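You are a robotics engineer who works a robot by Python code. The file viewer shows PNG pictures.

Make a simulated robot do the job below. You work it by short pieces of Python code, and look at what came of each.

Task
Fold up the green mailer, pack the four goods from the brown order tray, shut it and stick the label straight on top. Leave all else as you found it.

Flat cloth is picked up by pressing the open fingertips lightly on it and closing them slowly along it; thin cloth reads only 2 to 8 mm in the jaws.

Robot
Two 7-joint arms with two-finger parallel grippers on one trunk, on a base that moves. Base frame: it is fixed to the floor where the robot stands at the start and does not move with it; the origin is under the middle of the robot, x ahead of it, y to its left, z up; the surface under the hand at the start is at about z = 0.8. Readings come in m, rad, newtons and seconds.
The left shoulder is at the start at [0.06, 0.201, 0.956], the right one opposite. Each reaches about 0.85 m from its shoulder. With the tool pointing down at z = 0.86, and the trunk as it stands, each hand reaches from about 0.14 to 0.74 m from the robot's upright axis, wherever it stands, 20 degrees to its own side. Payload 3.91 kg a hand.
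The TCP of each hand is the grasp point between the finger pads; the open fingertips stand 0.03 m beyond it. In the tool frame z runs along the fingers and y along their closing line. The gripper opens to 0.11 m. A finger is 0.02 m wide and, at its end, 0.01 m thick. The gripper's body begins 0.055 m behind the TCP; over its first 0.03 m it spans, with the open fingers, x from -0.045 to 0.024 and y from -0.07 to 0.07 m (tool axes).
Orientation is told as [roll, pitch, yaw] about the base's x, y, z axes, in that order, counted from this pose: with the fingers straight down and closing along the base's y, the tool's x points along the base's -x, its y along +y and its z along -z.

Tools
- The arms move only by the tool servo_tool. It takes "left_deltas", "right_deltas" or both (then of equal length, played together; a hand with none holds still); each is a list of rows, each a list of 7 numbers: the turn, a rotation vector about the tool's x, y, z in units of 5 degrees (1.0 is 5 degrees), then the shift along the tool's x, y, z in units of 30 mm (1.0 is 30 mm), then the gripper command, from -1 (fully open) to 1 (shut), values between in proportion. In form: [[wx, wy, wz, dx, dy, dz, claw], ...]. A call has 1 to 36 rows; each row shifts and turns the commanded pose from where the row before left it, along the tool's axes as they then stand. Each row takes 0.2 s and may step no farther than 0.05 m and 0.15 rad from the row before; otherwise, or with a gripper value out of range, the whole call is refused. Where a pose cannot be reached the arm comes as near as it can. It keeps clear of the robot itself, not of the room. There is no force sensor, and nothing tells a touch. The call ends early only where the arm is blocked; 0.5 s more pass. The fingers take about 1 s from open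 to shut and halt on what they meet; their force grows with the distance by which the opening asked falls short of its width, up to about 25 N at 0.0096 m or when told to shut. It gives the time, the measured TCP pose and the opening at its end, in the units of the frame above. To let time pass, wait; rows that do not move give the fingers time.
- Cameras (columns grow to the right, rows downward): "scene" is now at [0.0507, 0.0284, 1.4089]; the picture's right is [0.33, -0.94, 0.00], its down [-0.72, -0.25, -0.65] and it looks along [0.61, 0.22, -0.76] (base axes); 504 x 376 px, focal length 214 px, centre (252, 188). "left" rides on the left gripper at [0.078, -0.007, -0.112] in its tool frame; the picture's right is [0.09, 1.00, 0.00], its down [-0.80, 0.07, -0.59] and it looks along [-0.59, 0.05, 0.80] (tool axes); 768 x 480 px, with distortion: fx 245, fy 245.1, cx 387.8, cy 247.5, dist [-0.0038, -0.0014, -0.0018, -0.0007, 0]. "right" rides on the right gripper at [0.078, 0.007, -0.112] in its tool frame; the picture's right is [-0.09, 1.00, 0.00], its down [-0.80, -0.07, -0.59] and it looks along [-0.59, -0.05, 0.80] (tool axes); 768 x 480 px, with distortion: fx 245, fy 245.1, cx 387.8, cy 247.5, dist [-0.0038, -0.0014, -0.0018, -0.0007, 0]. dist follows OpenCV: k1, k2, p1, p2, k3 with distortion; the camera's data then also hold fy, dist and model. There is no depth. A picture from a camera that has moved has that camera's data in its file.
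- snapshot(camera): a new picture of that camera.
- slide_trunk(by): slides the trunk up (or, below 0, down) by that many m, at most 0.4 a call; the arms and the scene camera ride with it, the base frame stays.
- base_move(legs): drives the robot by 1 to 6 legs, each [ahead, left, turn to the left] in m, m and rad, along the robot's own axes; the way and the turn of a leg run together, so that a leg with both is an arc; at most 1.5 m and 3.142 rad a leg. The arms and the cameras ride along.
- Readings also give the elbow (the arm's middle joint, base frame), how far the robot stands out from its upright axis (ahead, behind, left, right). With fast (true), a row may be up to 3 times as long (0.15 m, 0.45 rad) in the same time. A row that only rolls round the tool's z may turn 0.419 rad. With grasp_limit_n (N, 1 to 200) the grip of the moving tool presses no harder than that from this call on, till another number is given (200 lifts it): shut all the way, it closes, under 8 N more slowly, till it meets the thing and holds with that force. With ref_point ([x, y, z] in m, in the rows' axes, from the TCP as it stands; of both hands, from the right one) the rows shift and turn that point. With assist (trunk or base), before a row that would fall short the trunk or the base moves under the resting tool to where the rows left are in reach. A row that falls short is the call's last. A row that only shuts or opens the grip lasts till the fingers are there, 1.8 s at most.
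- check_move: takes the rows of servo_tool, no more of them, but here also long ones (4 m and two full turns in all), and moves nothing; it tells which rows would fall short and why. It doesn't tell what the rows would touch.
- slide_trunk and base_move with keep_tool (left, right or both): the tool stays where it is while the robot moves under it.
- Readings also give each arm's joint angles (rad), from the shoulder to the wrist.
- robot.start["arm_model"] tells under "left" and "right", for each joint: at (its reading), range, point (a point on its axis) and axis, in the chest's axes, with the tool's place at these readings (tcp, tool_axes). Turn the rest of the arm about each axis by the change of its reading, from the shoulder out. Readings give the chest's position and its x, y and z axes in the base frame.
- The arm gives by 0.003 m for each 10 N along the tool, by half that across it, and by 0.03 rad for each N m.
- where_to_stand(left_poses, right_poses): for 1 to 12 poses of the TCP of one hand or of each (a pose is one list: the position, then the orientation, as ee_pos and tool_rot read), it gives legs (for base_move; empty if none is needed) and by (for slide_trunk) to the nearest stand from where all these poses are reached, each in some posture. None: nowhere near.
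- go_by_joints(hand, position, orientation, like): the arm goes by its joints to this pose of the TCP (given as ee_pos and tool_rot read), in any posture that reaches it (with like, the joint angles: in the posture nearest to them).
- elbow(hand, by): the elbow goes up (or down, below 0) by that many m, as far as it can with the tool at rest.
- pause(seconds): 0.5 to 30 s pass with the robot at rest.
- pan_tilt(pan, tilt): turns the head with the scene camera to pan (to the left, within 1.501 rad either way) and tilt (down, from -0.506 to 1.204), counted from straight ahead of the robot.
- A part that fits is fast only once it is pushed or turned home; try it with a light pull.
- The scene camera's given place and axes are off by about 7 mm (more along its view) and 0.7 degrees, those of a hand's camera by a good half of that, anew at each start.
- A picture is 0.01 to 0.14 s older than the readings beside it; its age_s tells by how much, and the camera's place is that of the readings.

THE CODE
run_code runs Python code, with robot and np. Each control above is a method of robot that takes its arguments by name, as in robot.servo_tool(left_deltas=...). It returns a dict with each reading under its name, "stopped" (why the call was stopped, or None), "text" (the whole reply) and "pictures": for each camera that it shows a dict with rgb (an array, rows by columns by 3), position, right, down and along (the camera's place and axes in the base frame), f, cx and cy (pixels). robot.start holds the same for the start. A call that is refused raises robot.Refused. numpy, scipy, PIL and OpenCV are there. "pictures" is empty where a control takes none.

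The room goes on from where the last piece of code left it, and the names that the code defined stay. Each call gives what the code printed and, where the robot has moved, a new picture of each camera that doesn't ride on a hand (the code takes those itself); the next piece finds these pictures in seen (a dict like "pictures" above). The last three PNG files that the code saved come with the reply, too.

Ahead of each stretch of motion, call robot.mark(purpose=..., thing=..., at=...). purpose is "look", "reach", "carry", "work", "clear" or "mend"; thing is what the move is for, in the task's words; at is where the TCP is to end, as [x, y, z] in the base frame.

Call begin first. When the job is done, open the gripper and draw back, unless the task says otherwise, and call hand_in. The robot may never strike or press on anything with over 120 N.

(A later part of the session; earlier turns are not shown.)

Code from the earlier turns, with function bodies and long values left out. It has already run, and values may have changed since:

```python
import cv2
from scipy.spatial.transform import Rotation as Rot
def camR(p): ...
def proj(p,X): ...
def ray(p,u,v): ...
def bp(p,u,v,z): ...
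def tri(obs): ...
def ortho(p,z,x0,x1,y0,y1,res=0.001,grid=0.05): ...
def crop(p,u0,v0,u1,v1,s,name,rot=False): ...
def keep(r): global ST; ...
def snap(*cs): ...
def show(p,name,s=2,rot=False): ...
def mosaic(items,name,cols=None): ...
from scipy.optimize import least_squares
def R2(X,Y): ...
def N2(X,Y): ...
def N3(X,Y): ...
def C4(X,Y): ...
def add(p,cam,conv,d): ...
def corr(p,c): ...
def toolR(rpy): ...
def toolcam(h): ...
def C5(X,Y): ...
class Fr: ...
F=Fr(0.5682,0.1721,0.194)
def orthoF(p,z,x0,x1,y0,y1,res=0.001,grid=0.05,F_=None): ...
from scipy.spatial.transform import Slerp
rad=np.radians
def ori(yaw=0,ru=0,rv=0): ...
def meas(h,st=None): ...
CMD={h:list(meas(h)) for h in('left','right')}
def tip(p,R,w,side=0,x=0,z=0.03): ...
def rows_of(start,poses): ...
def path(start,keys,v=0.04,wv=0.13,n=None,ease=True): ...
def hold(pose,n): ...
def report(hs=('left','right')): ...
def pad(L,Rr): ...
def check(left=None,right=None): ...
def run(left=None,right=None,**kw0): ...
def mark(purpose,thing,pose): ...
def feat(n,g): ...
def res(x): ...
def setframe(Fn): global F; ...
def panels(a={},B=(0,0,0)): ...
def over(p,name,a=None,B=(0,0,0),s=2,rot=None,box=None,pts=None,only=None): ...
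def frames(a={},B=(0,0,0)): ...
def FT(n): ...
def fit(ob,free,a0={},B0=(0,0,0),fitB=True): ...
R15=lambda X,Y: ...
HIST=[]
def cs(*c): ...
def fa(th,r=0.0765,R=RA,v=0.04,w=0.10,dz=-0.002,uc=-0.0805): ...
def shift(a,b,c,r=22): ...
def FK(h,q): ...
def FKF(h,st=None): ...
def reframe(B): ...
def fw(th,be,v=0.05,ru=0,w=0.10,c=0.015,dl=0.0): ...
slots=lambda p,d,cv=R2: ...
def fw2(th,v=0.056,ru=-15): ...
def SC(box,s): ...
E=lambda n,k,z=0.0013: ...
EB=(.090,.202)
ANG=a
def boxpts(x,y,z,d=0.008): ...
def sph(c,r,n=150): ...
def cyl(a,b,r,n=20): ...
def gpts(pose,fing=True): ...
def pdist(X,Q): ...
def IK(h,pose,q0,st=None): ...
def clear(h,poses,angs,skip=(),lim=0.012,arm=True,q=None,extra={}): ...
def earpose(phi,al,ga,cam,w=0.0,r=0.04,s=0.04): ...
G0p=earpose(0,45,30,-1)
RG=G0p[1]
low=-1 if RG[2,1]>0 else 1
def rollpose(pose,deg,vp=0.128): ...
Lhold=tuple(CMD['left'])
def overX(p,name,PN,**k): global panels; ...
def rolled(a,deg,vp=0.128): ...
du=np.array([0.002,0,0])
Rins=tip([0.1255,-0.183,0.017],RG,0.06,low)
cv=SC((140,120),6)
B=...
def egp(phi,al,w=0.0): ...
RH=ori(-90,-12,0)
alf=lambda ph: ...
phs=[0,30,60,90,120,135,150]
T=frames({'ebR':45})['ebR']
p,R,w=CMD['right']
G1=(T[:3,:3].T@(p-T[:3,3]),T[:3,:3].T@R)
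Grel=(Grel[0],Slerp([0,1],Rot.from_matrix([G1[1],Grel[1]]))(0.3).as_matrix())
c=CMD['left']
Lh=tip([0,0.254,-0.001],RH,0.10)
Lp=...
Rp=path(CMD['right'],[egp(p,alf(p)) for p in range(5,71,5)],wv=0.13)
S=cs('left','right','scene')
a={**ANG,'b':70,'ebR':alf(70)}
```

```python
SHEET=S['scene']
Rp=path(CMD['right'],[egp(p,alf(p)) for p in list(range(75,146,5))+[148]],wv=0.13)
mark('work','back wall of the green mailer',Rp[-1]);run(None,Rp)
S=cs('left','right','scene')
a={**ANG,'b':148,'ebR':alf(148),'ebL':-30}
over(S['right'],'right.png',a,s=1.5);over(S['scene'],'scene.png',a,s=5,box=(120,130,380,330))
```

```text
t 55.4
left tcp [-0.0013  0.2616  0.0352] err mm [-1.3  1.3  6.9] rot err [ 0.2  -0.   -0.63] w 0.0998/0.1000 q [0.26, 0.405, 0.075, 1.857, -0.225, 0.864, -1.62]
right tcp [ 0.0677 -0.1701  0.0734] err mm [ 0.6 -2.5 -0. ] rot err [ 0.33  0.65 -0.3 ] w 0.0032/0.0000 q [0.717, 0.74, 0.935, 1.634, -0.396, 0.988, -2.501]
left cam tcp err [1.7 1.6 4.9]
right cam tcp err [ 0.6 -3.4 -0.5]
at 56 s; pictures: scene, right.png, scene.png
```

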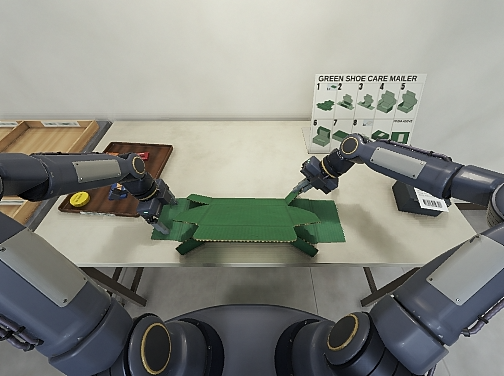

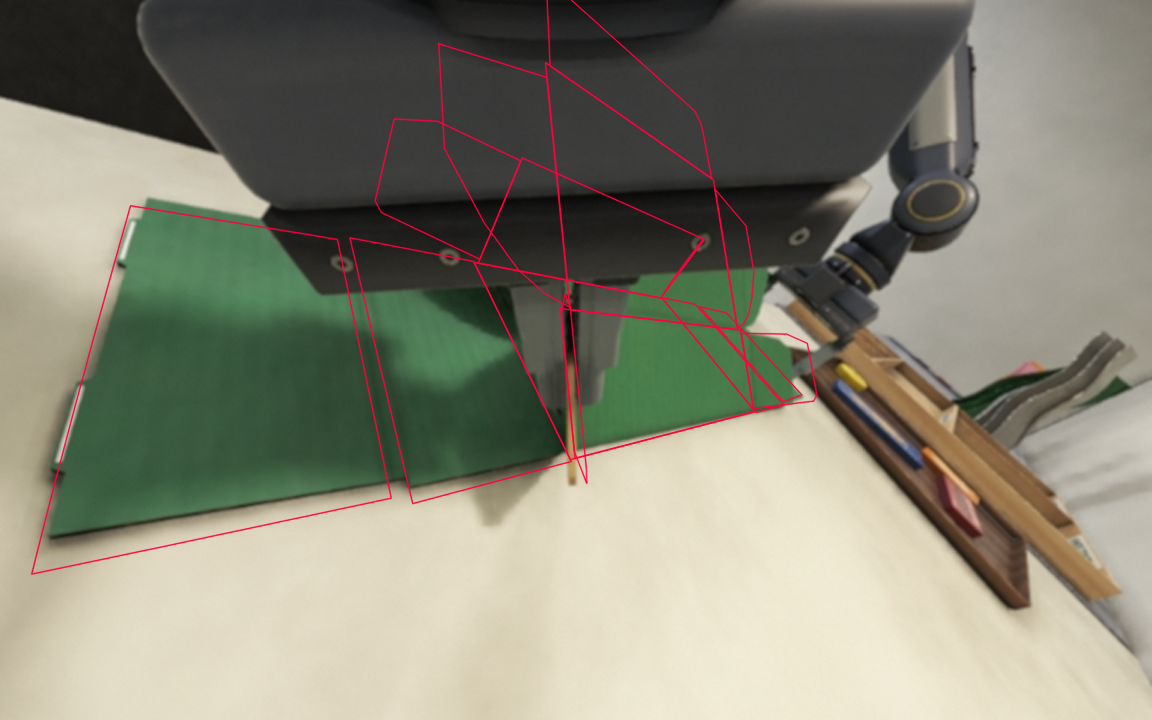

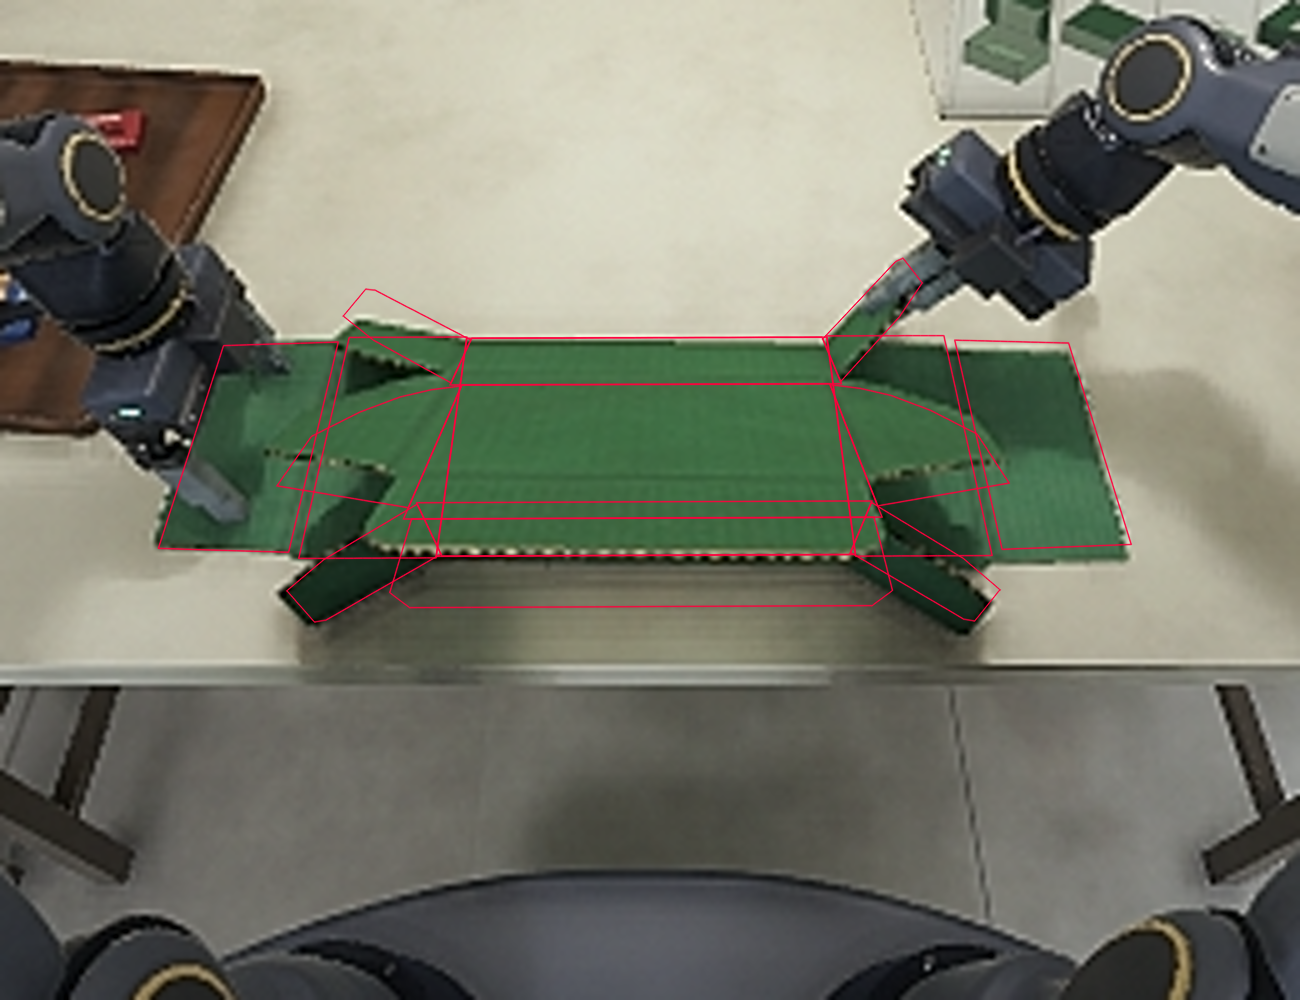

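```python
cv=SC((120,130),5)
WT=lambda n,z=0.0013:('w'+n,[.299,(1 if n=='L' else -1)*.19,z])
a,B=fit([(S['scene'],'iLF',cv(158,548)),(S['scene'],'iRF',cv(1128,558)),(S['scene'],'iRB',cv(1069,351)),(S['scene'],WT('L'),cv(264,452)),(S['scene'],WT('R'),cv(1010,461)),(S['scene'],('flap',[.406,.098,.0013]),cv(388,549)),(S['scene'],('flap',[.406,-.098,.0013]),cv(884,556)),(S['scene'],E('ebL',EB),cv(358,320))]
  +slots(S['right'],dict(iRB=(51,536),iRF=(148,199)),R15),['b','ebL'],{'b':137,'ebL':-10})
A1={**ANG,**a,'f':82,'ebR':-50}
reframe((B[0],0.0,B[2]))
RPs=ori(-90,-10,18)
def bpress(phi,v=0.045,s=0.07,off=0.0):
    t=rad(phi);n=np.array([np.sin(t),0,-np.cos(t)]);c=np.array([0.0835+s*np.cos(t),v,0.0015+s*np.sin(t)])+n*(0.0015+off)
    pose=tip(c,RPs,0.0);f=np.array([[x,y,0.03] for x in(-.01,.01) for y in(-.008,.008)])@RPs.T+pose[0]
    return (pose[0]-n*((f-c)@n).min(),RPs,0.0)
c=CMD['left'];ph=a['b']
Lp=path(c,[(c[0]+[0.008,0.004,0.04],c[1],0.08),(np.array([0.07,0.225,0.125]),ori(-90,-12,10),0.02),(np.array([0.085,0.12,0.125]),RPs,0.0),bpress(ph,off=0.012)],v=0.04)
clear('left',Lp,A1,lim=.015)
Lq=[bpress(p) for p in(ph,ph+5,ph+10,152,156,159)]
clear('left',Lq,[{**A1,'b':min(p,152)} for p in(ph,ph+5,ph+10,152,156,159)],skip=('b',),lim=.015)
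mind=lambda l,r:round(float(np.linalg.norm(np.vstack(list(gpts(l).values()))[::3][:,None]-np.vstack(list(gpts(r).values()))[::3][None],axis=2).min()),3)
print(mind(Lq[-1],CMD['right']));check(Lp+Lq)
```

```text
{'b': 142.8, 'ebL': -11.9} B [-0.0036  0.003  -0.7753] res [-1.4 -0.3  0.2 -0.7  0.  -0.2  0.1  0.1 -0.6 -0.5  0.7  0.3 -3.9 -0.3 -0.  -0.  -0.3 -0.4  1.1  2.2]
frame [0.5001 0.1595 0.7997] 0.1862 in F0 [-0.0684  0.0008  0.    ]
0 [0.003 0.264 0.051] q [ 0.25  0.39  0.07  1.82 -0.21  0.92 -1.62] | 
1 [0.011 0.264 0.074] q [ 0.23  0.37  0.07  1.76 -0.2   1.01 -1.62] | 
2 [0.031 0.256 0.099] q [ 0.17  0.42  0.07  1.61 -0.19  1.17 -1.59] | 
3 [0.059 0.238 0.12 ] q [ 0.11  0.51  0.07  1.43 -0.19  1.33 -1.55] | 
4 [0.073 0.216 0.125] q [ 0.05  0.59  0.07  1.33 -0.18  1.43 -1.5 ] | 
5 [0.08  0.182 0.125] q [-0.02  0.65  0.07  1.27 -0.17  1.48 -1.43] | 
6 [0.084 0.142 0.125] q [-0.1   0.72  0.07  1.21 -0.16  1.53 -1.36] | 
7 [0.084 0.111 0.124] q [-0.16  0.77  0.07  1.17 -0.14  1.55 -1.31] | 
8 [0.075 0.086 0.114] q [-0.2   0.78  0.07  1.22 -0.13  1.5  -1.26] | 
9 [0.062 0.066 0.1  ] q [-0.23  0.78  0.06  1.29 -0.12  1.43 -1.23] | 
10 [0.048 0.05  0.086] q [-0.26  0.78  0.06  1.36 -0.11  1.37 -1.2 ] | f+/b 15, f-/b 11, f-/lid 13
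0 [0.04  0.05  0.076] q [-0.22  0.77  0.12  1.4  -0.15  1.33 -1.17] | f+/lid 13, f-/lid 3
1 [0.036 0.05  0.071] q [-0.22  0.77  0.11  1.43 -0.14  1.31 -1.17] | f+/lid 13, f-/lid 3
2 [0.033 0.05  0.065] q [-0.23  0.77  0.09  1.45 -0.13  1.29 -1.18] | f+/lid 13, f-/lid 3
3 [0.033 0.05  0.066] q [-0.24  0.77  0.08  1.44 -0.13  1.29 -1.18] | f+/lid 13, f-/lid 3
4 [0.03  0.05  0.062] q [-0.24  0.77  0.07  1.46 -0.12  1.27 -1.19] | f+/lid 12, f-/lid 2
5 [0.029 0.05  0.058] q [-0.24  0.77  0.07  1.47 -0.12  1.26 -1.19] | f+/lid 11, f-/lid 1
0.158
17 rows every row is in reach
at 56 s; pictures: scene
```

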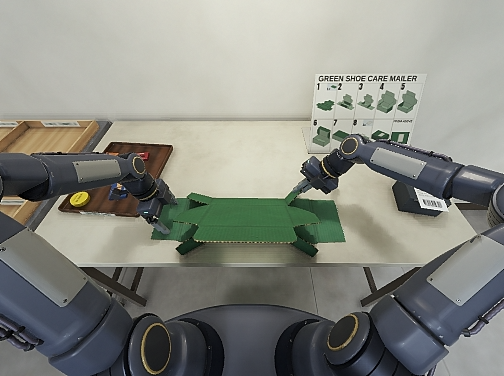

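```python
def rotabout(pose,c,ax,deg,w=None):
    R=Rot.from_rotvec(np.array(ax,float)*rad(deg)).as_matrix();c=np.array(c,float);return (R@(pose[0]-c)+c,R@pose[1],pose[2] if w is None else w)
Rp=[rotabout(CMD['right'],[0.0835,0,0.0015],[0,-1,0],d) for d in(3,6,8,9)]
mark('work','back wall of the green mailer',Rp[-1]);run(None,Rp)
S=cs('right','scene')
a={**A1,'b':150,'ebL':-30}
over(S['right'],'right.png',a,s=1.5);over(S['scene'],'scene.png',a,s=5,box=(120,130,380,330))
```

```text
t 57.6
left tcp [-0.0013  0.2616  0.0352] err mm [-1.3  1.3  6.9] rot err [ 0.31  0.06 -0.7 ] w 0.0998/0.1000 q [0.26, 0.407, 0.075, 1.857, -0.225, 0.864, -1.621]
right tcp [ 0.0634 -0.1695  0.0722] err mm [ 1.6 -2.9  1.3] rot err [ 0.26  0.87 -0.34] w 0.0041/0.0000 q [0.806, 0.677, 0.979, 1.782, -0.428, 0.792, -2.555]
right cam tcp err [ 1.3 -3.4 -0.6]
at 58 s; pictures: scene, right.png, scene.png
```

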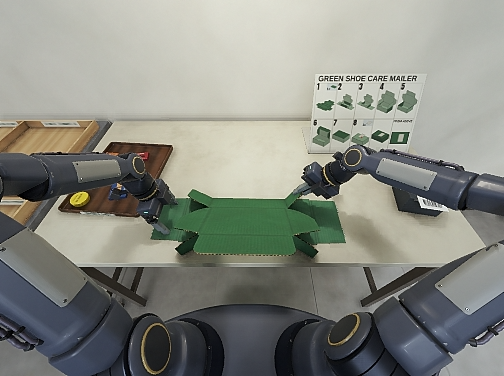

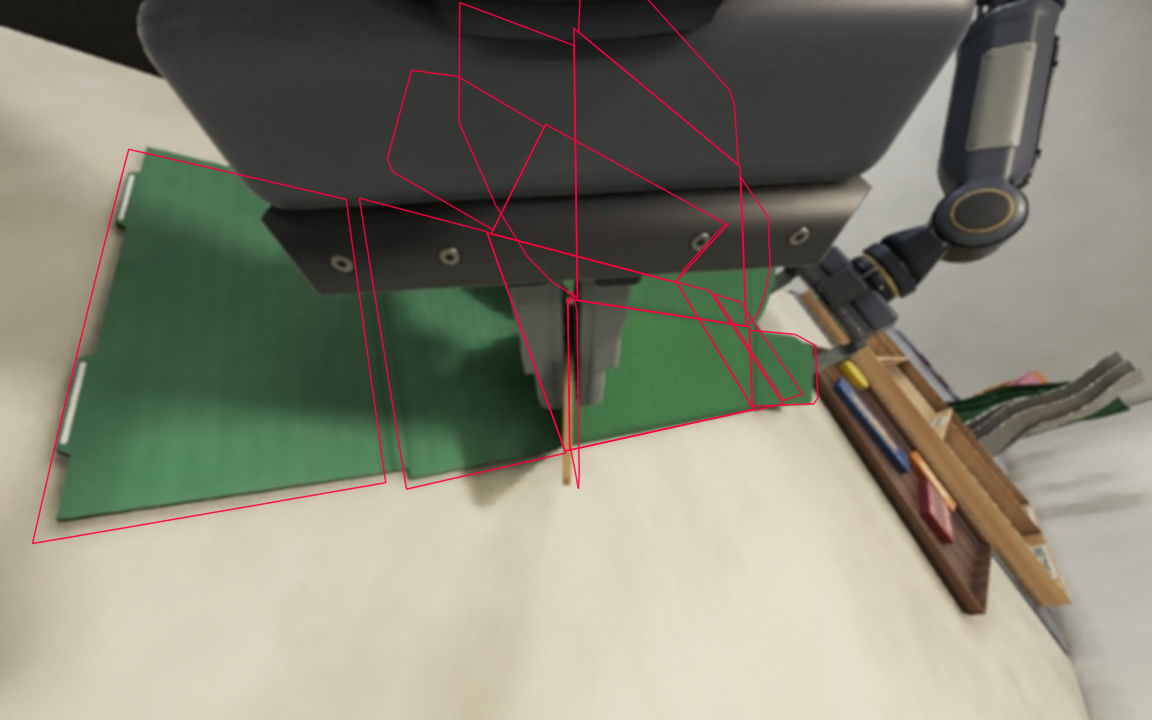

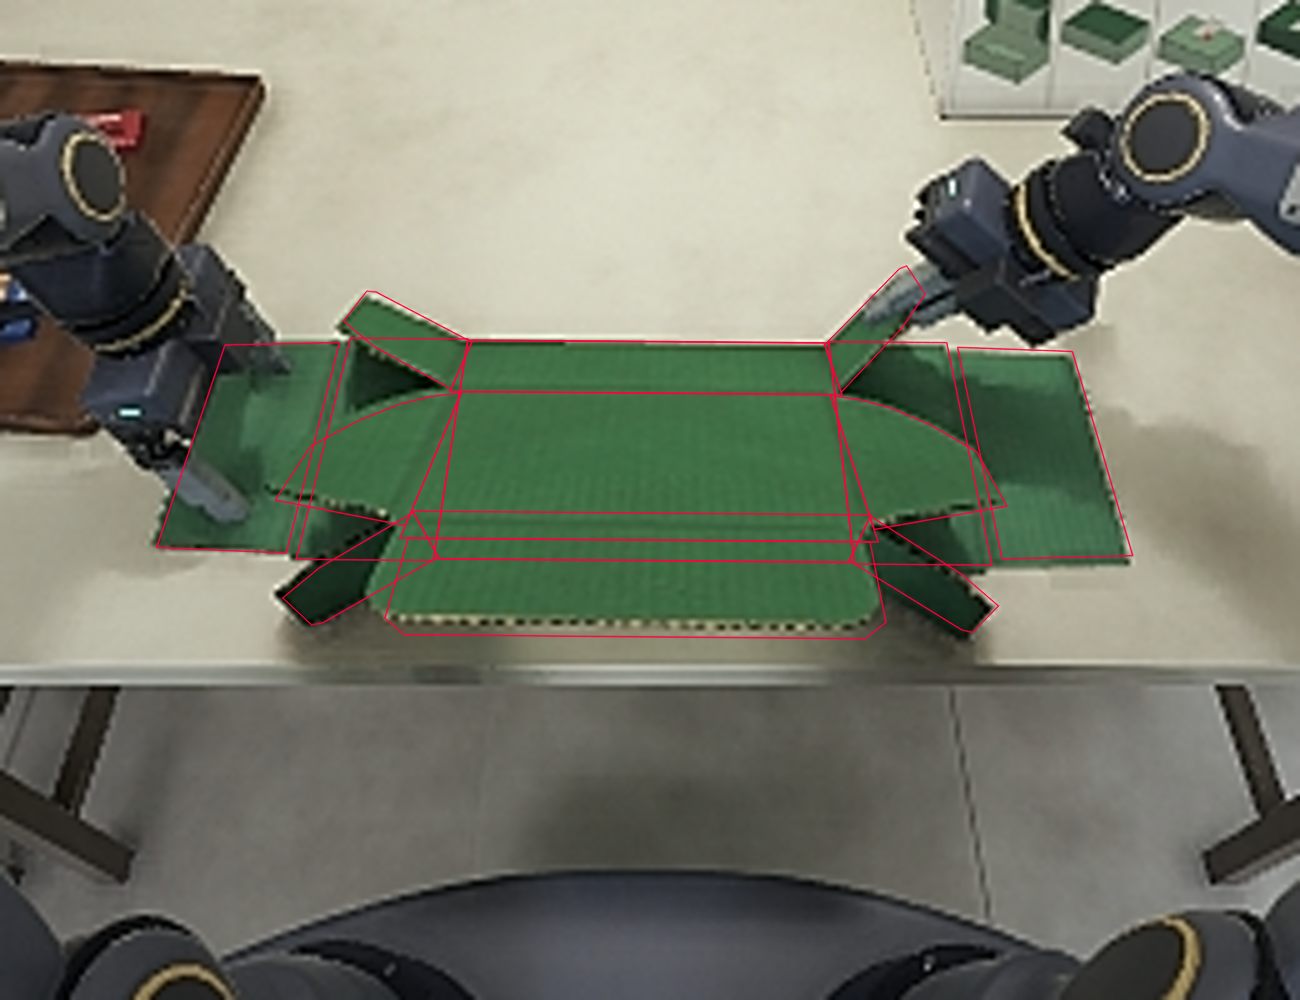

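```python
reframe((-0.001,0,-0.3))
c=CMD['right']
def eg2(phi,al,w=0.0):  # held as gripped
    return egp(phi,al,w)
ks=[(140,-43),(125,-30),(110,-18),(97,-7),(86,3)]
Rp1=path(c,[eg2(*k) for k in ks],wv=0.135)
p,R,_=Rp1[-1];Rp1+=[(p,R,0.014)]
ks2=[(15,33),(35,41),(55,50),(75,57),(95,59),(116,59)]
K2=[earpose(83,al,ga,-1,0.014,r=np.interp(al,[0,60],[.04,.046]),s=np.interp(al,[0,60],[.045,.04])) for al,ga in ks2]
Rp2=path(Rp1[-1],K2,wv=0.135)
A1={**A1,'b':82,'ebL':-20}
q=clear('right',[eg2(*k) for k in ks],[{**A1,'b':k[0],'ebR':k[1]} for k in ks],skip=('ebR',),lim=.02)
clear('right',K2,[{**A1,'ebR':k[0]-6} for k in ks2],skip=('ebR',),lim=.02,q=q)
print(len(Rp1),len(Rp2));check(None,Rp1+Rp2)
```

```text
frame [0.4991 0.1593 0.7997] 0.181 in F0 [-0.0694  0.0008  0.    ]
0 [ 0.074 -0.174  0.071] q [ 0.71  0.76  0.86  1.59 -0.25  1.03 -2.5 ] | 
1 [ 0.082 -0.183  0.064] q [ 0.7   0.83  0.77  1.47 -0.05  1.14 -2.41] | 
2 [ 0.086 -0.189  0.058] q [ 0.68  0.86  0.66  1.42  0.13  1.19 -2.26] | 
3 [ 0.086 -0.192  0.054] q [ 0.67  0.84  0.56  1.45  0.28  1.18 -2.1 ] | cam/table 18
4 [ 0.084 -0.192  0.054] q [ 0.64  0.8   0.47  1.5   0.4   1.13 -1.94] | cam/table 16
0 [ 0.074 -0.189  0.063] q [ 0.6   0.64  0.4   1.69  0.5   0.92 -1.86] | 
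1 [ 0.053 -0.179  0.067] q [ 0.45  0.43  0.31  1.96  0.58  0.53 -1.64] | 
2 [ 0.039 -0.162  0.071] q [-0.12  0.32 -0.13  2.09  0.33  0.29 -0.95] | 
3 [ 0.032 -0.141  0.073] q [-0.87  0.45 -0.78  2.08  0.14  0.32 -0.24] | 
4 [ 0.031 -0.119  0.074] q [-1.18  0.68 -1.02  2.03  0.17  0.42  0.23] | 
5 [ 0.037 -0.098  0.073] q [-1.29  0.92 -1.12  1.9   0.2   0.61  0.67] | 
16 19
35 rows every row is in reach
at 58 s; pictures: scene
```

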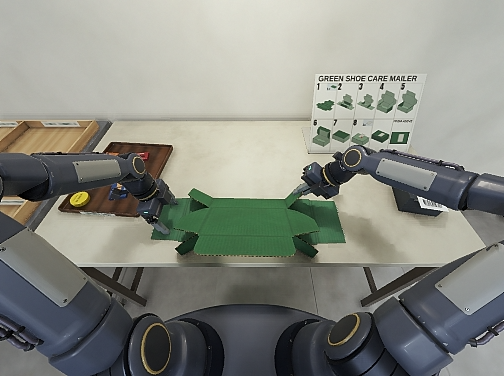

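```python
mark('work','back wall and ear of the green mailer',Rp2[-1]);run(None,Rp1+Rp2)
Sa=cs('right','scene')
a={**A1,'ebR':110}
over(Sa['right'],'a.png',a,s=1.5,only=['base','b','ebR','sR'])
Rp=path(CMD['right'],[earpose(83,al,59,-1,w,r=.046,s=.04) for al,w in((104,.025),(92,.04),(84,.045))],wv=0.135)
mark('clear','back ear of the green mailer',Rp[-1]);run(None,Rp)
S=cs('right','scene')
a={**A1,'ebR':75}
over(S['right'],'right.png',a,s=1.5,only=['base','b','ebR','sR']);over(S['scene'],'scene.png',a,s=5,box=(120,70,380,280))
```

```text
t 67.0
left tcp [-0.0016  0.2619  0.0352] err mm [-1.3  1.6  6.9] rot err [ 0.03 -0.06 -0.39] w 0.0998/0.1000 q [0.258, 0.407, 0.075, 1.857, -0.222, 0.864, -1.616]
right tcp [ 0.0359 -0.0998  0.0732] err mm [-0.8 -2.2 -0.1] rot err [ 0.1   0.11 -0.14] w 0.0144/0.0140 q [-1.141, 0.735, -0.86, 1.906, -0.251, 0.616, 1.042]
right cam tcp err [ 0.4 -1.5 -0.2]
t 69.2
left tcp [-0.0016  0.2619  0.0352] err mm [-1.3  1.6  6.9] rot err [ 0.14 -0.05 -0.33] w 0.0998/0.1000 q [0.258, 0.407, 0.075, 1.857, -0.223, 0.864, -1.616]
right tcp [ 0.03   -0.1329  0.0759] err mm [-0.9 -1.9  1.9] rot err [-0.12  0.13 -0.06] w 0.0446/0.0450 q [-0.806, 0.433, -0.607, 2.063, -0.363, 0.403, 0.433]
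right cam tcp err [-1.6 -0.7  0. ]
at 69 s; pictures: scene, a.png, right.png, scene.png
```

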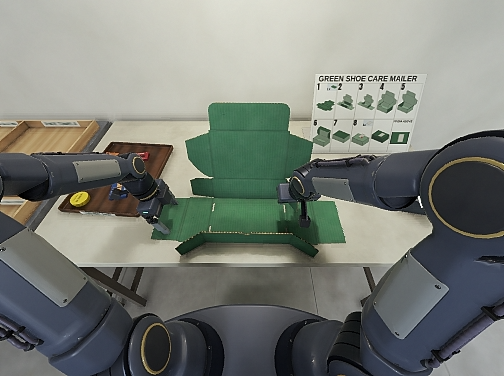

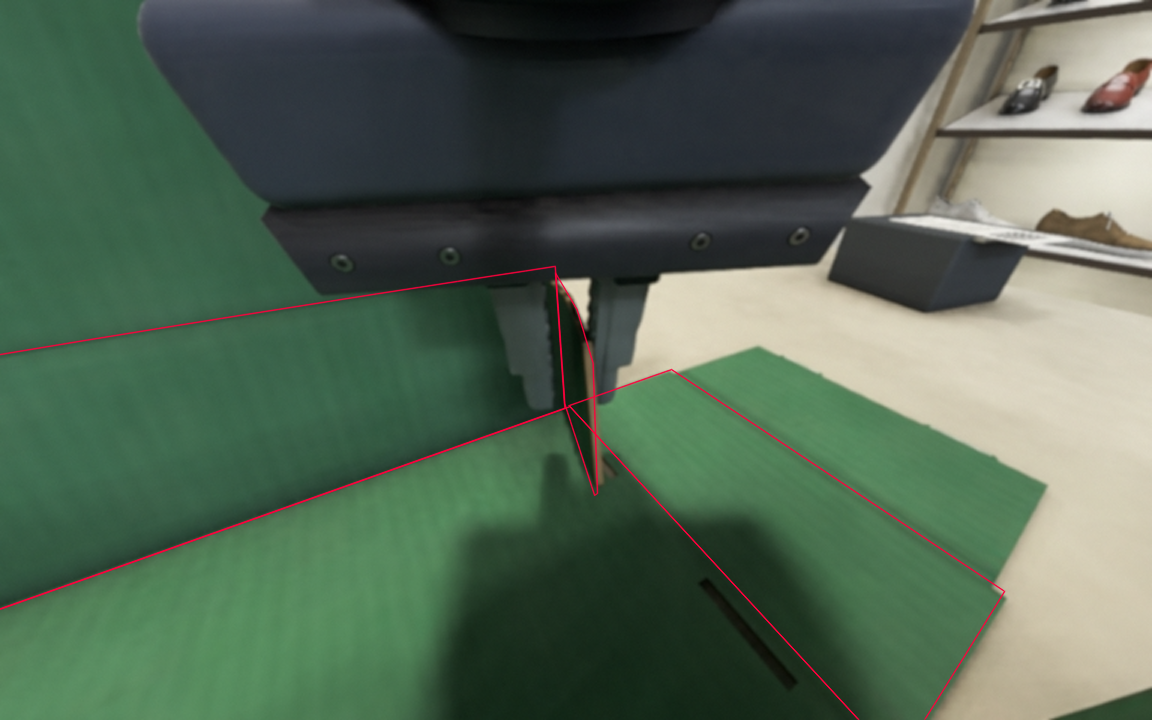

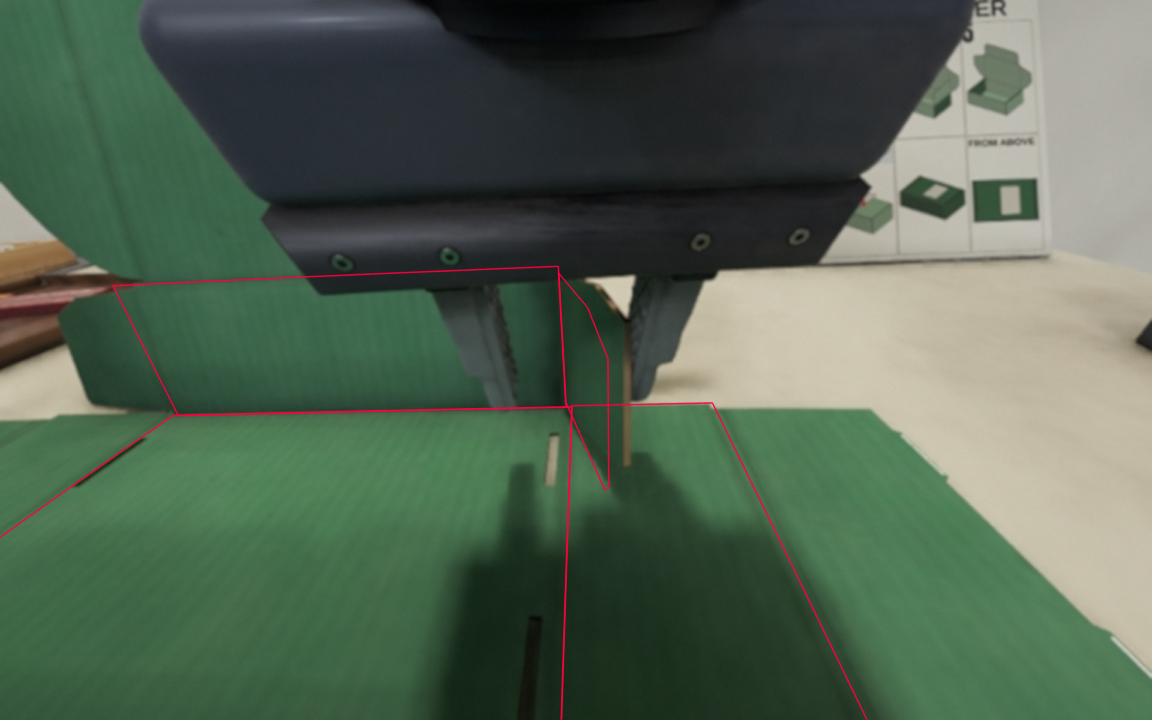

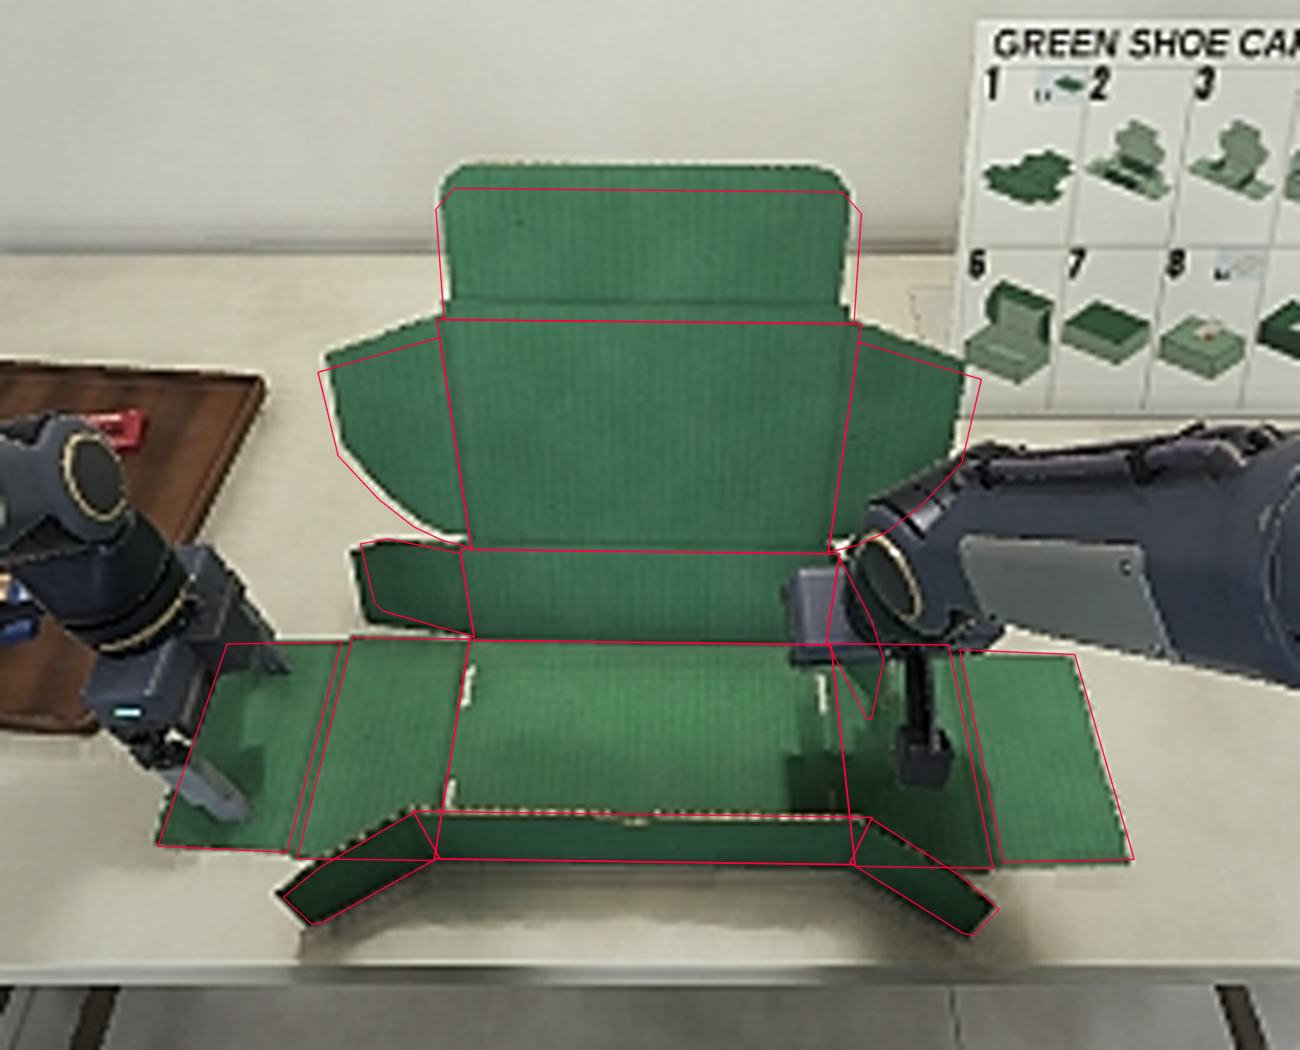

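```python
def fverts(w,side):
    ys=[(-1)*(w/2+.009),(w/2+.009)] if side==0 else [side*w/2,side*(w/2+.009)]
    return np.array([[x,y,.03] for x in(-.01,.01) for y in ys])
def earpush(n,al,wall,R,w,side,r=0.058,s=0.025,off=0.0,up=0.0):
    "finger tip against the outer face of ear n"
    T=frames({n[1]:wall,n:al})[n];su=-1 if n[1]=='f' else 1;sv=1 if n[2]=='L' else -1
    c=(T@[su*(0.0835+s),sv*(0.1245+r),0.0013,1])[:3];N=T[:3,2]
    V=fverts(w,side);Vw=V@R.T;p=c-Vw.mean(0)
    if up: Vw=np.r_[Vw,(V-[0,0,up])@R.T]
    return (p-N*(((Vw+p-c)@N).max()+0.0015+off),R,w)
A1={**A1,'b':76,'ebL':-9,'ebR':65}
RE=ori(0,0,-20)
ks=[(72,77),(90,78),(110,77),(130,75),(148,72),(160,70),(167,69)]
K=[earpush('ebR',al,wl,RE,0.045,-1) for al,wl in ks]
q=clear('right',K,[{**A1,'ebR':al,'b':wl} for al,wl in ks],skip=('ebR',),lim=.015)
Rp1=path(CMD['right'],K,v=0.02)
# back off the same way, rise, and go behind the front ear with shut fingers
kb=[(150,74),(120,77),(95,78)]
Kb=[earpush('ebR',al,wl,RE,0.045,-1,s=s_) for (al,wl),s_ in zip(kb,(.027,.035,.05))]
Kb+=[tip([0.005,-0.158,0.095],ori(0,4,-10),0.03,-1),tip([-0.07,-0.175,0.112],ori(0,6,0),0.01,0),tip([-0.135,-0.16,0.105],ori(0,6,0),0.0,0)]
RF=ori(0,6,0)
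kf=[(-42,82),(-20,86),(5,88),(30,88),(60,87),(90,85),(115,82),(140,78),(157,75),(167,74)]
Kf=[earpush('efR',al,wl,RF,0.0,0,s=0.045 if i==0 else (.035 if i==1 else .026),up=0.04,r=.056) for i,(al,wl) in enumerate(kf)]
A2={**A1,'ebR':85}
q=clear('right',Kb,[{**A1,'ebR':al} for al in(150,120,95,85,85,85)],lim=.012,q=q)
q=clear('right',Kf,[{**A2,'efR':max(al,-33),'f':wl} for al,wl in kf],skip=('efR',),lim=.012,q=q)
```

```text
0 [ 0.028 -0.123  0.066] q [-0.81  0.5  -0.58  2.01 -0.36  0.49  0.57] | 
1 [ 0.022 -0.104  0.066] q [-0.84  0.51 -0.55  2.01 -0.4   0.5   0.66] | 
2 [ 0.023 -0.086  0.067] q [-0.84  0.54 -0.5   1.98 -0.42  0.52  0.72] | 
3 [ 0.03  -0.068  0.067] q [-0.83  0.57 -0.45  1.94 -0.44  0.55  0.77] | 
4 [ 0.043 -0.054  0.066] q [-0.79  0.61 -0.4   1.87 -0.45  0.57  0.79] | 
5 [ 0.054 -0.046  0.063] q [-0.76  0.64 -0.36  1.83 -0.46  0.59  0.8 ] | 
6 [ 0.061 -0.043  0.061] q [-0.73  0.66 -0.33  1.8  -0.48  0.6   0.82] | f+/b 14, f-/b 14
0 [ 0.044 -0.053  0.066] q [-0.74  0.6  -0.32  1.87 -0.52  0.6   0.85] | f-/ebR -1
1 [ 0.027 -0.077  0.076] q [-0.71  0.51 -0.31  1.95 -0.57  0.6   0.85] | f-/ebR 0
2 [ 0.027 -0.099  0.091] q [-0.65  0.44 -0.28  1.96 -0.58  0.64  0.8 ] | f-/ebR 0
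3 [-0.    -0.145  0.126] q [-0.49  0.28 -0.21  1.92 -0.34  0.88  0.48] | 
4 [-0.07  -0.178  0.142] q [-0.43  0.11 -0.2   2.01 -0.25  1.1   0.36] | 
5 [-0.135 -0.163  0.135] q [-0.47 -0.04 -0.12  2.21 -0.27  1.08  0.51] | 
0 [-0.143 -0.155  0.068] q [-0.43  0.1  -0.13  2.35 -0.31  0.8   0.54] | 
1 [-0.122 -0.174  0.064] q [-0.34  0.13 -0.15  2.3  -0.32  0.79  0.44] | 
2 [-0.093 -0.185  0.057] q [-0.27  0.2  -0.15  2.22 -0.31  0.78  0.36] | 
3 [-0.069 -0.183  0.058] q [-0.25  0.26 -0.13  2.14 -0.3   0.8   0.34] | 
4 [-0.044 -0.168  0.059] q [-0.25  0.33 -0.1   2.05 -0.29  0.82  0.37] | 
5 [-0.03  -0.138  0.062] q [-0.3   0.39 -0.08  1.99 -0.28  0.84  0.44] | 
6 [-0.031 -0.116  0.065] q [-0.35  0.42 -0.06  1.97 -0.29  0.85  0.51] | 
7 [-0.043 -0.094  0.066] q [-0.4   0.42 -0.04  1.99 -0.29  0.84  0.58] | 
8 [-0.057 -0.081  0.065] q [-0.44  0.42 -0.03  2.03 -0.29  0.82  0.64] | 
9 [-0.067 -0.076  0.063] q [-0.46  0.41 -0.02  2.05 -0.3   0.8   0.67] |
at 69 s; pictures: none, as the robot has not moved
```

```python
mark('work','back ear of the green mailer',Rp1[-1]);run(None,Rp1)
Sa=cs('right','scene');over(Sa['right'],'a.png',{**A1,'ebR':165,'b':70},s=1.5,only=['base','b','ebR','sR'])
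Kb=Kb[:3]+[tip([0.012,-0.143,0.093],ori(0,2,-14),0.04,-1),tip([-0.06,-0.17,0.112],ori(0,6,-2),0.015,0),tip([-0.132,-0.158,0.102],RF,0.0,0),tip([-0.145,-0.152,0.075],RF,0.0,0)]
Rp=path(CMD['right'],Kb,v=0.032)
mark('reach','front ear of the green mailer',Rp[-1]);run(None,Rp)
S=cs('right','scene');a={**A1,'ebR':85}
over(S['right'],'right.png',a,s=1.5,only=['base','f','efR','sR']);over(S['scene'],'scene.png',a,s=5,box=(120,70,380,280))
```

```text
t 71.2
left tcp [-0.0015  0.262   0.0352] err mm [-1.2  1.7  6.9] rot err [ 0.03 -0.06 -0.33] w 0.0998/0.1000 q [0.258, 0.407, 0.075, 1.857, -0.222, 0.864, -1.614]
right tcp [ 0.0606 -0.0453  0.0612] err mm [-0.4 -2.1  0.2] rot err [-0.11  0.23 -0.04] w 0.0454/0.0450 q [-0.881, 0.695, -0.539, 1.808, -0.241, 0.56, 0.621]
right cam tcp err [-0.1 -1.  -0.2]
t 74.7
left tcp [-0.0015  0.2619  0.0352] err mm [-1.2  1.6  6.9] rot err [ 0.14 -0.05 -0.33] w 0.0998/0.1000 q [0.258, 0.407, 0.075, 1.855, -0.223, 0.864, -1.614]
right tcp [-0.1451 -0.1566  0.1038] err mm [-0.1 -1.5 -1. ] rot err [ 0.13 -0.29  0.  ] w 0.0000/0.0000 q [-0.873, -0.01, -0.515, 2.302, -0.291, 0.949, 0.55]
right cam tcp err [-2.5 -1.  -3.9]
at 75 s; pictures: scene, a.png, right.png, scene.png
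```

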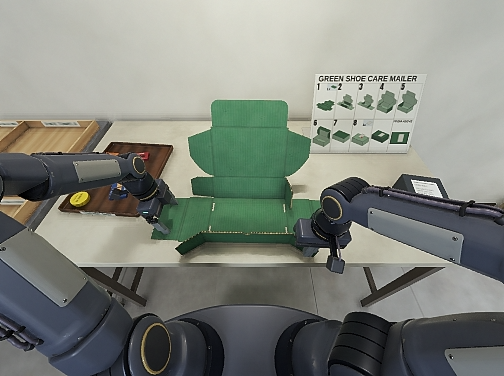

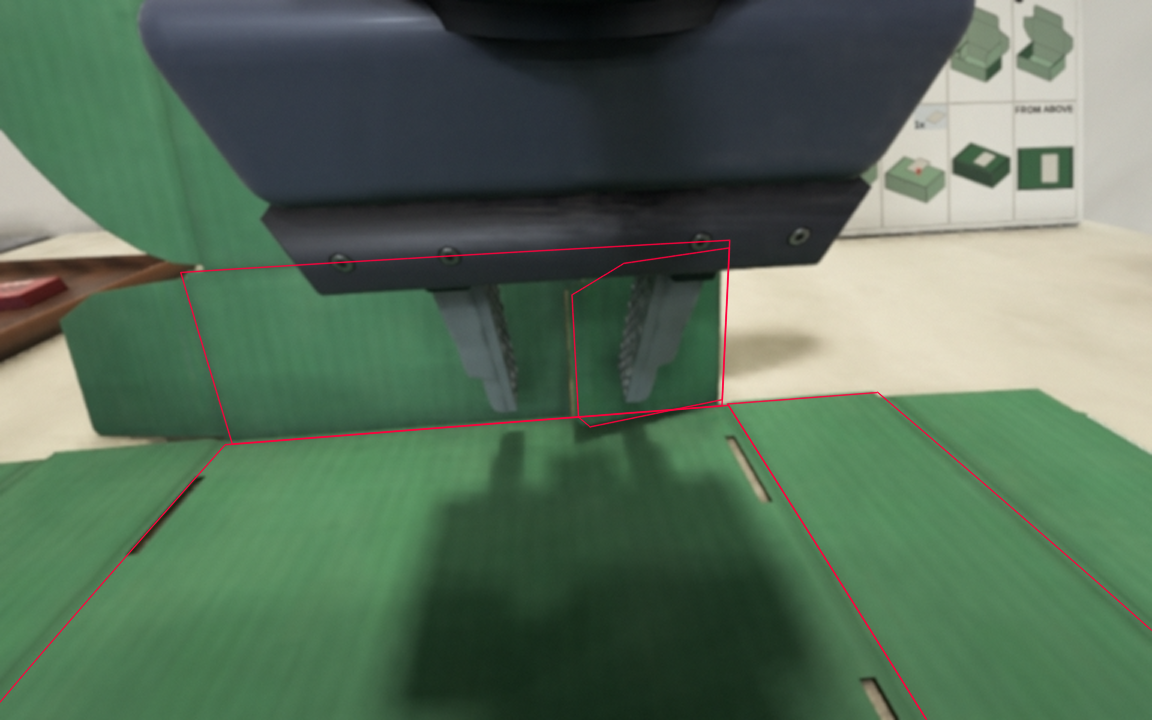

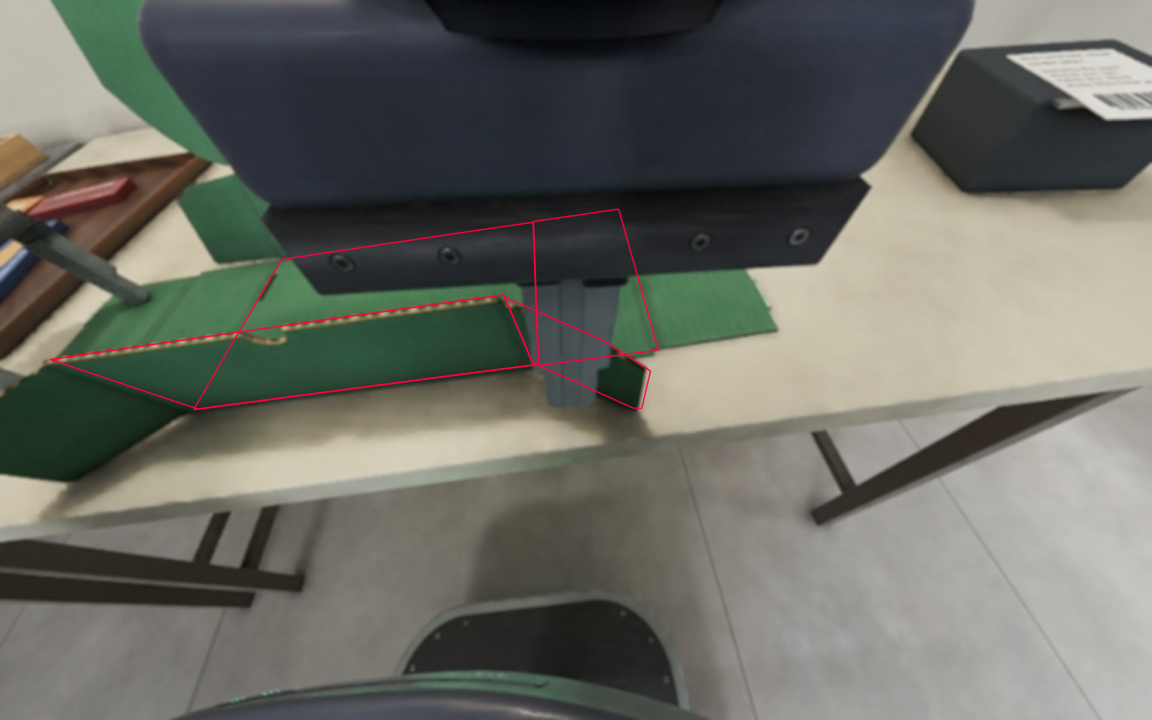

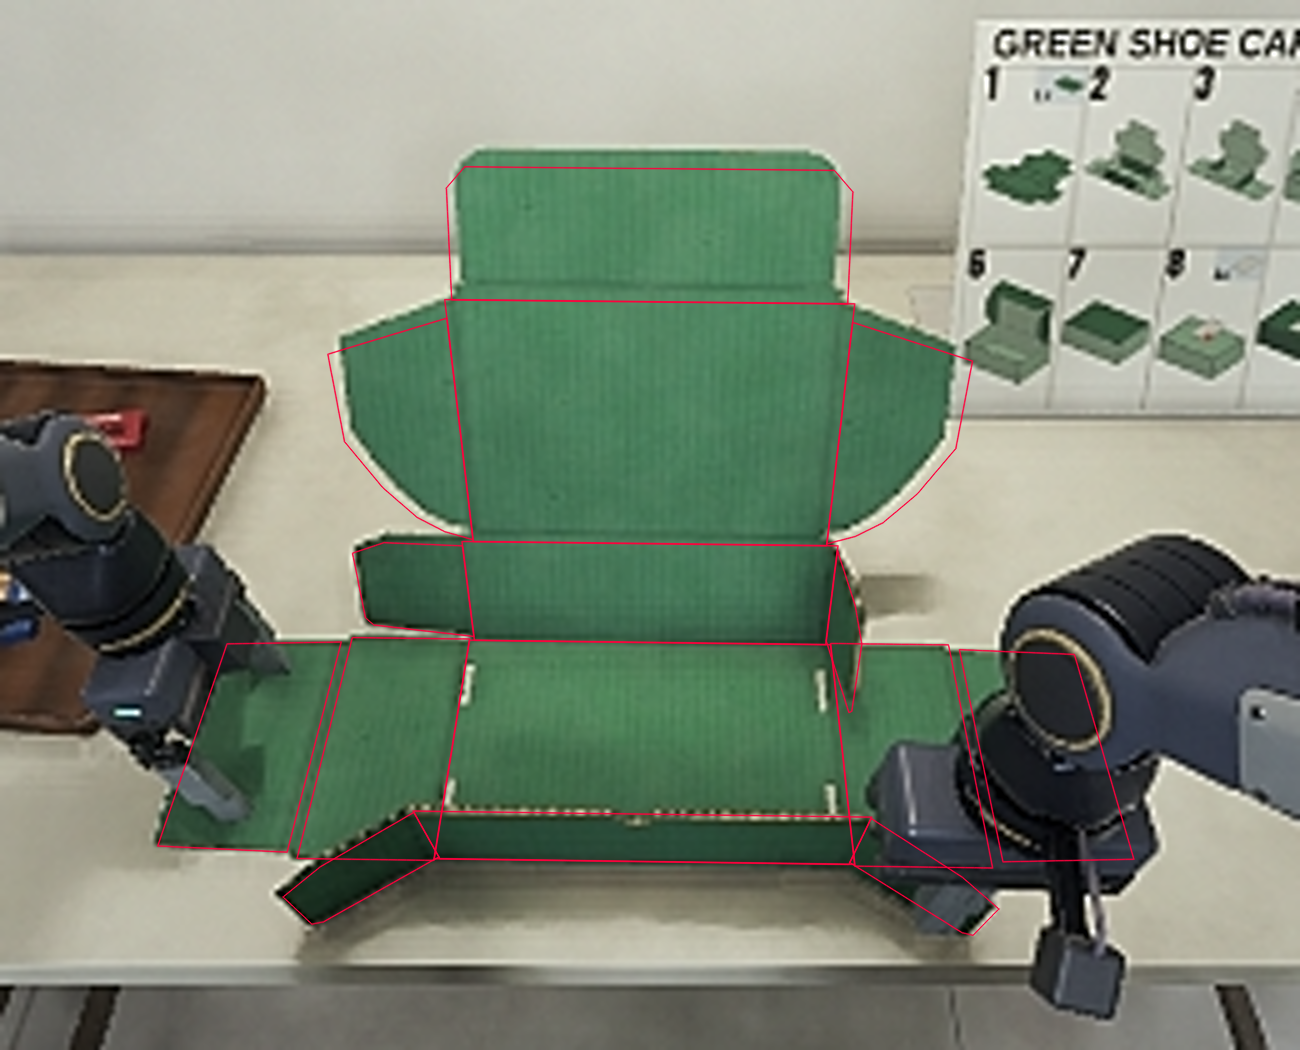

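```python
def green(p):
    x=p['rgb'].astype(np.float32);return cv2.GaussianBlur((x[...,1]-0.5*(x[...,0]+x[...,2]))/(x.sum(2)/3+20),(0,0),0.5)
def edgefit(ps,edges,free,a0,B0=(0,0,0),fitB=False,rng=6,it=3):
    "edges: (panel,(x0,y0),(x1,y1)) outline pieces with green on the panel's side"
    a,B=dict(a0),np.array(B0,float)
    for k in range(it):
        T=frames(a,B);ob=[]
        for p in ps:
            g=green(p)
            for pn,e0,e1 in edges:
                cen=proj(p,F.w(panels(a,B)[pn].mean(0)))
                for t in np.linspace(.1,.9,7):
                    X=np.r_[np.array(e0)*(1-t)+np.array(e1)*t,0.0013];d=np.r_[np.subtract(e1,e0),0]*.01
                    f=lambda X:proj(p,F.w((T[pn]@np.r_[X,1])[:3]));uv=f(X);tn=f(X+d)-uv;n=np.array([-tn[1],tn[0]])/np.linalg.norm(tn)
                    if n@(cen-uv)>0:n=-n
                    ss=np.arange(-rng,rng+.01,.25);pts=(uv+ss[:,None]*n).astype(np.float32)
                    if not np.isfinite(pts).all():continue
                    v=cv2.remap(g,pts[:,:1],pts[:,1:],cv2.INTER_LINEAR)[:,0];dv=v[:-4]-v[4:];j=dv.argmax()
                    if dv[j]>0.06 and v[min(j+10,len(v)-1)]<0.13:
                        w_=np.clip(dv-dv[j]*.6,0,None);ob.append((p,pn,X,uv+n*(w_@ss[2:-2]/w_.sum()),n))
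        un=lambda x:({**a,**dict(zip(free,x[3:]))},np.array(B0)+x[:3]*[.001,.001,1]*fitB)
        def r(x):
            T=frames(*un(x));return np.r_[[(proj(p,F.w((T[pn]@np.r_[X,1])[:3]))-uv)@n for p,pn,X,uv,n in ob],x[:3]*.03]
        q=least_squares(r,np.r_[0,0,0,[a.get(k,0) for k in free]].astype(float),loss='soft_l1',f_scale=0.5);a,B=un(q.x)
    print({k:round(float(a[k]),1) for k in free},B.round(4),'n',len(ob),'rms %.2f'%np.sqrt(np.mean(q.fun**2)));return a,B
LIDE=[('flap',(.406,-.09),(.406,.09)),('wL',(.241,.19),(.299,.19)),('wL',(.299,.19),(.322,.117)),('wR',(.241,-.19),(.299,-.19)),('wR',(.299,-.19),(.322,-.117)),('wL',(.208,.171),(.241,.19))]
for t,o in HIST[-4:]:
    if 'scene' in o: print(t,end=' ');edgefit([o['scene']],LIDE,['b'],{**A1,'b':75 if t<74 else 71})
Rp=path(CMD['right'],Kf,v=0.022)
mark('work','front ear of the green mailer',Rp[-1]);run(None,Rp)
S=cs('right','scene');a={**A1,'ebR':85,'efR':165,'f':78}
over(S['right'],'right.png',a,s=1.5,only=['base','f','efR','sR'])
edgefit([S['scene']],LIDE,['b'],{**A1,'b':70})
```

```text
67.0 {'b': 78.2} [0. 0. 0.] n 42 rms 1.01
69.2 {'b': 75.5} [0. 0. 0.] n 42 rms 0.64
71.2 {'b': 68.5} [0. 0. 0.] n 37 rms 0.52
74.7 {'b': 67.9} [0. 0. 0.] n 42 rms 0.55
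t 78.2
left tcp [-0.0013  0.262   0.0352] err mm [-1.   1.8  6.9] rot err [-0.03  0.06 -0.07] w 0.0998/0.1000 q [0.258, 0.408, 0.073, 1.857, -0.222, 0.86, -1.609]
right tcp [-0.0669 -0.078   0.0634] err mm [-0.2 -2.1  0.4] rot err [ 0.02 -0.17  0.  ] w 0.0000/0.0000 q [-0.859, 0.449, -0.506, 2.066, -0.024, 0.766, 0.415]
right cam tcp err [-1.4 -1.1 -1.4]
{'b': 67.4} [0. 0. 0.] n 42 rms 0.79
at 78 s; pictures: scene, right.png
```

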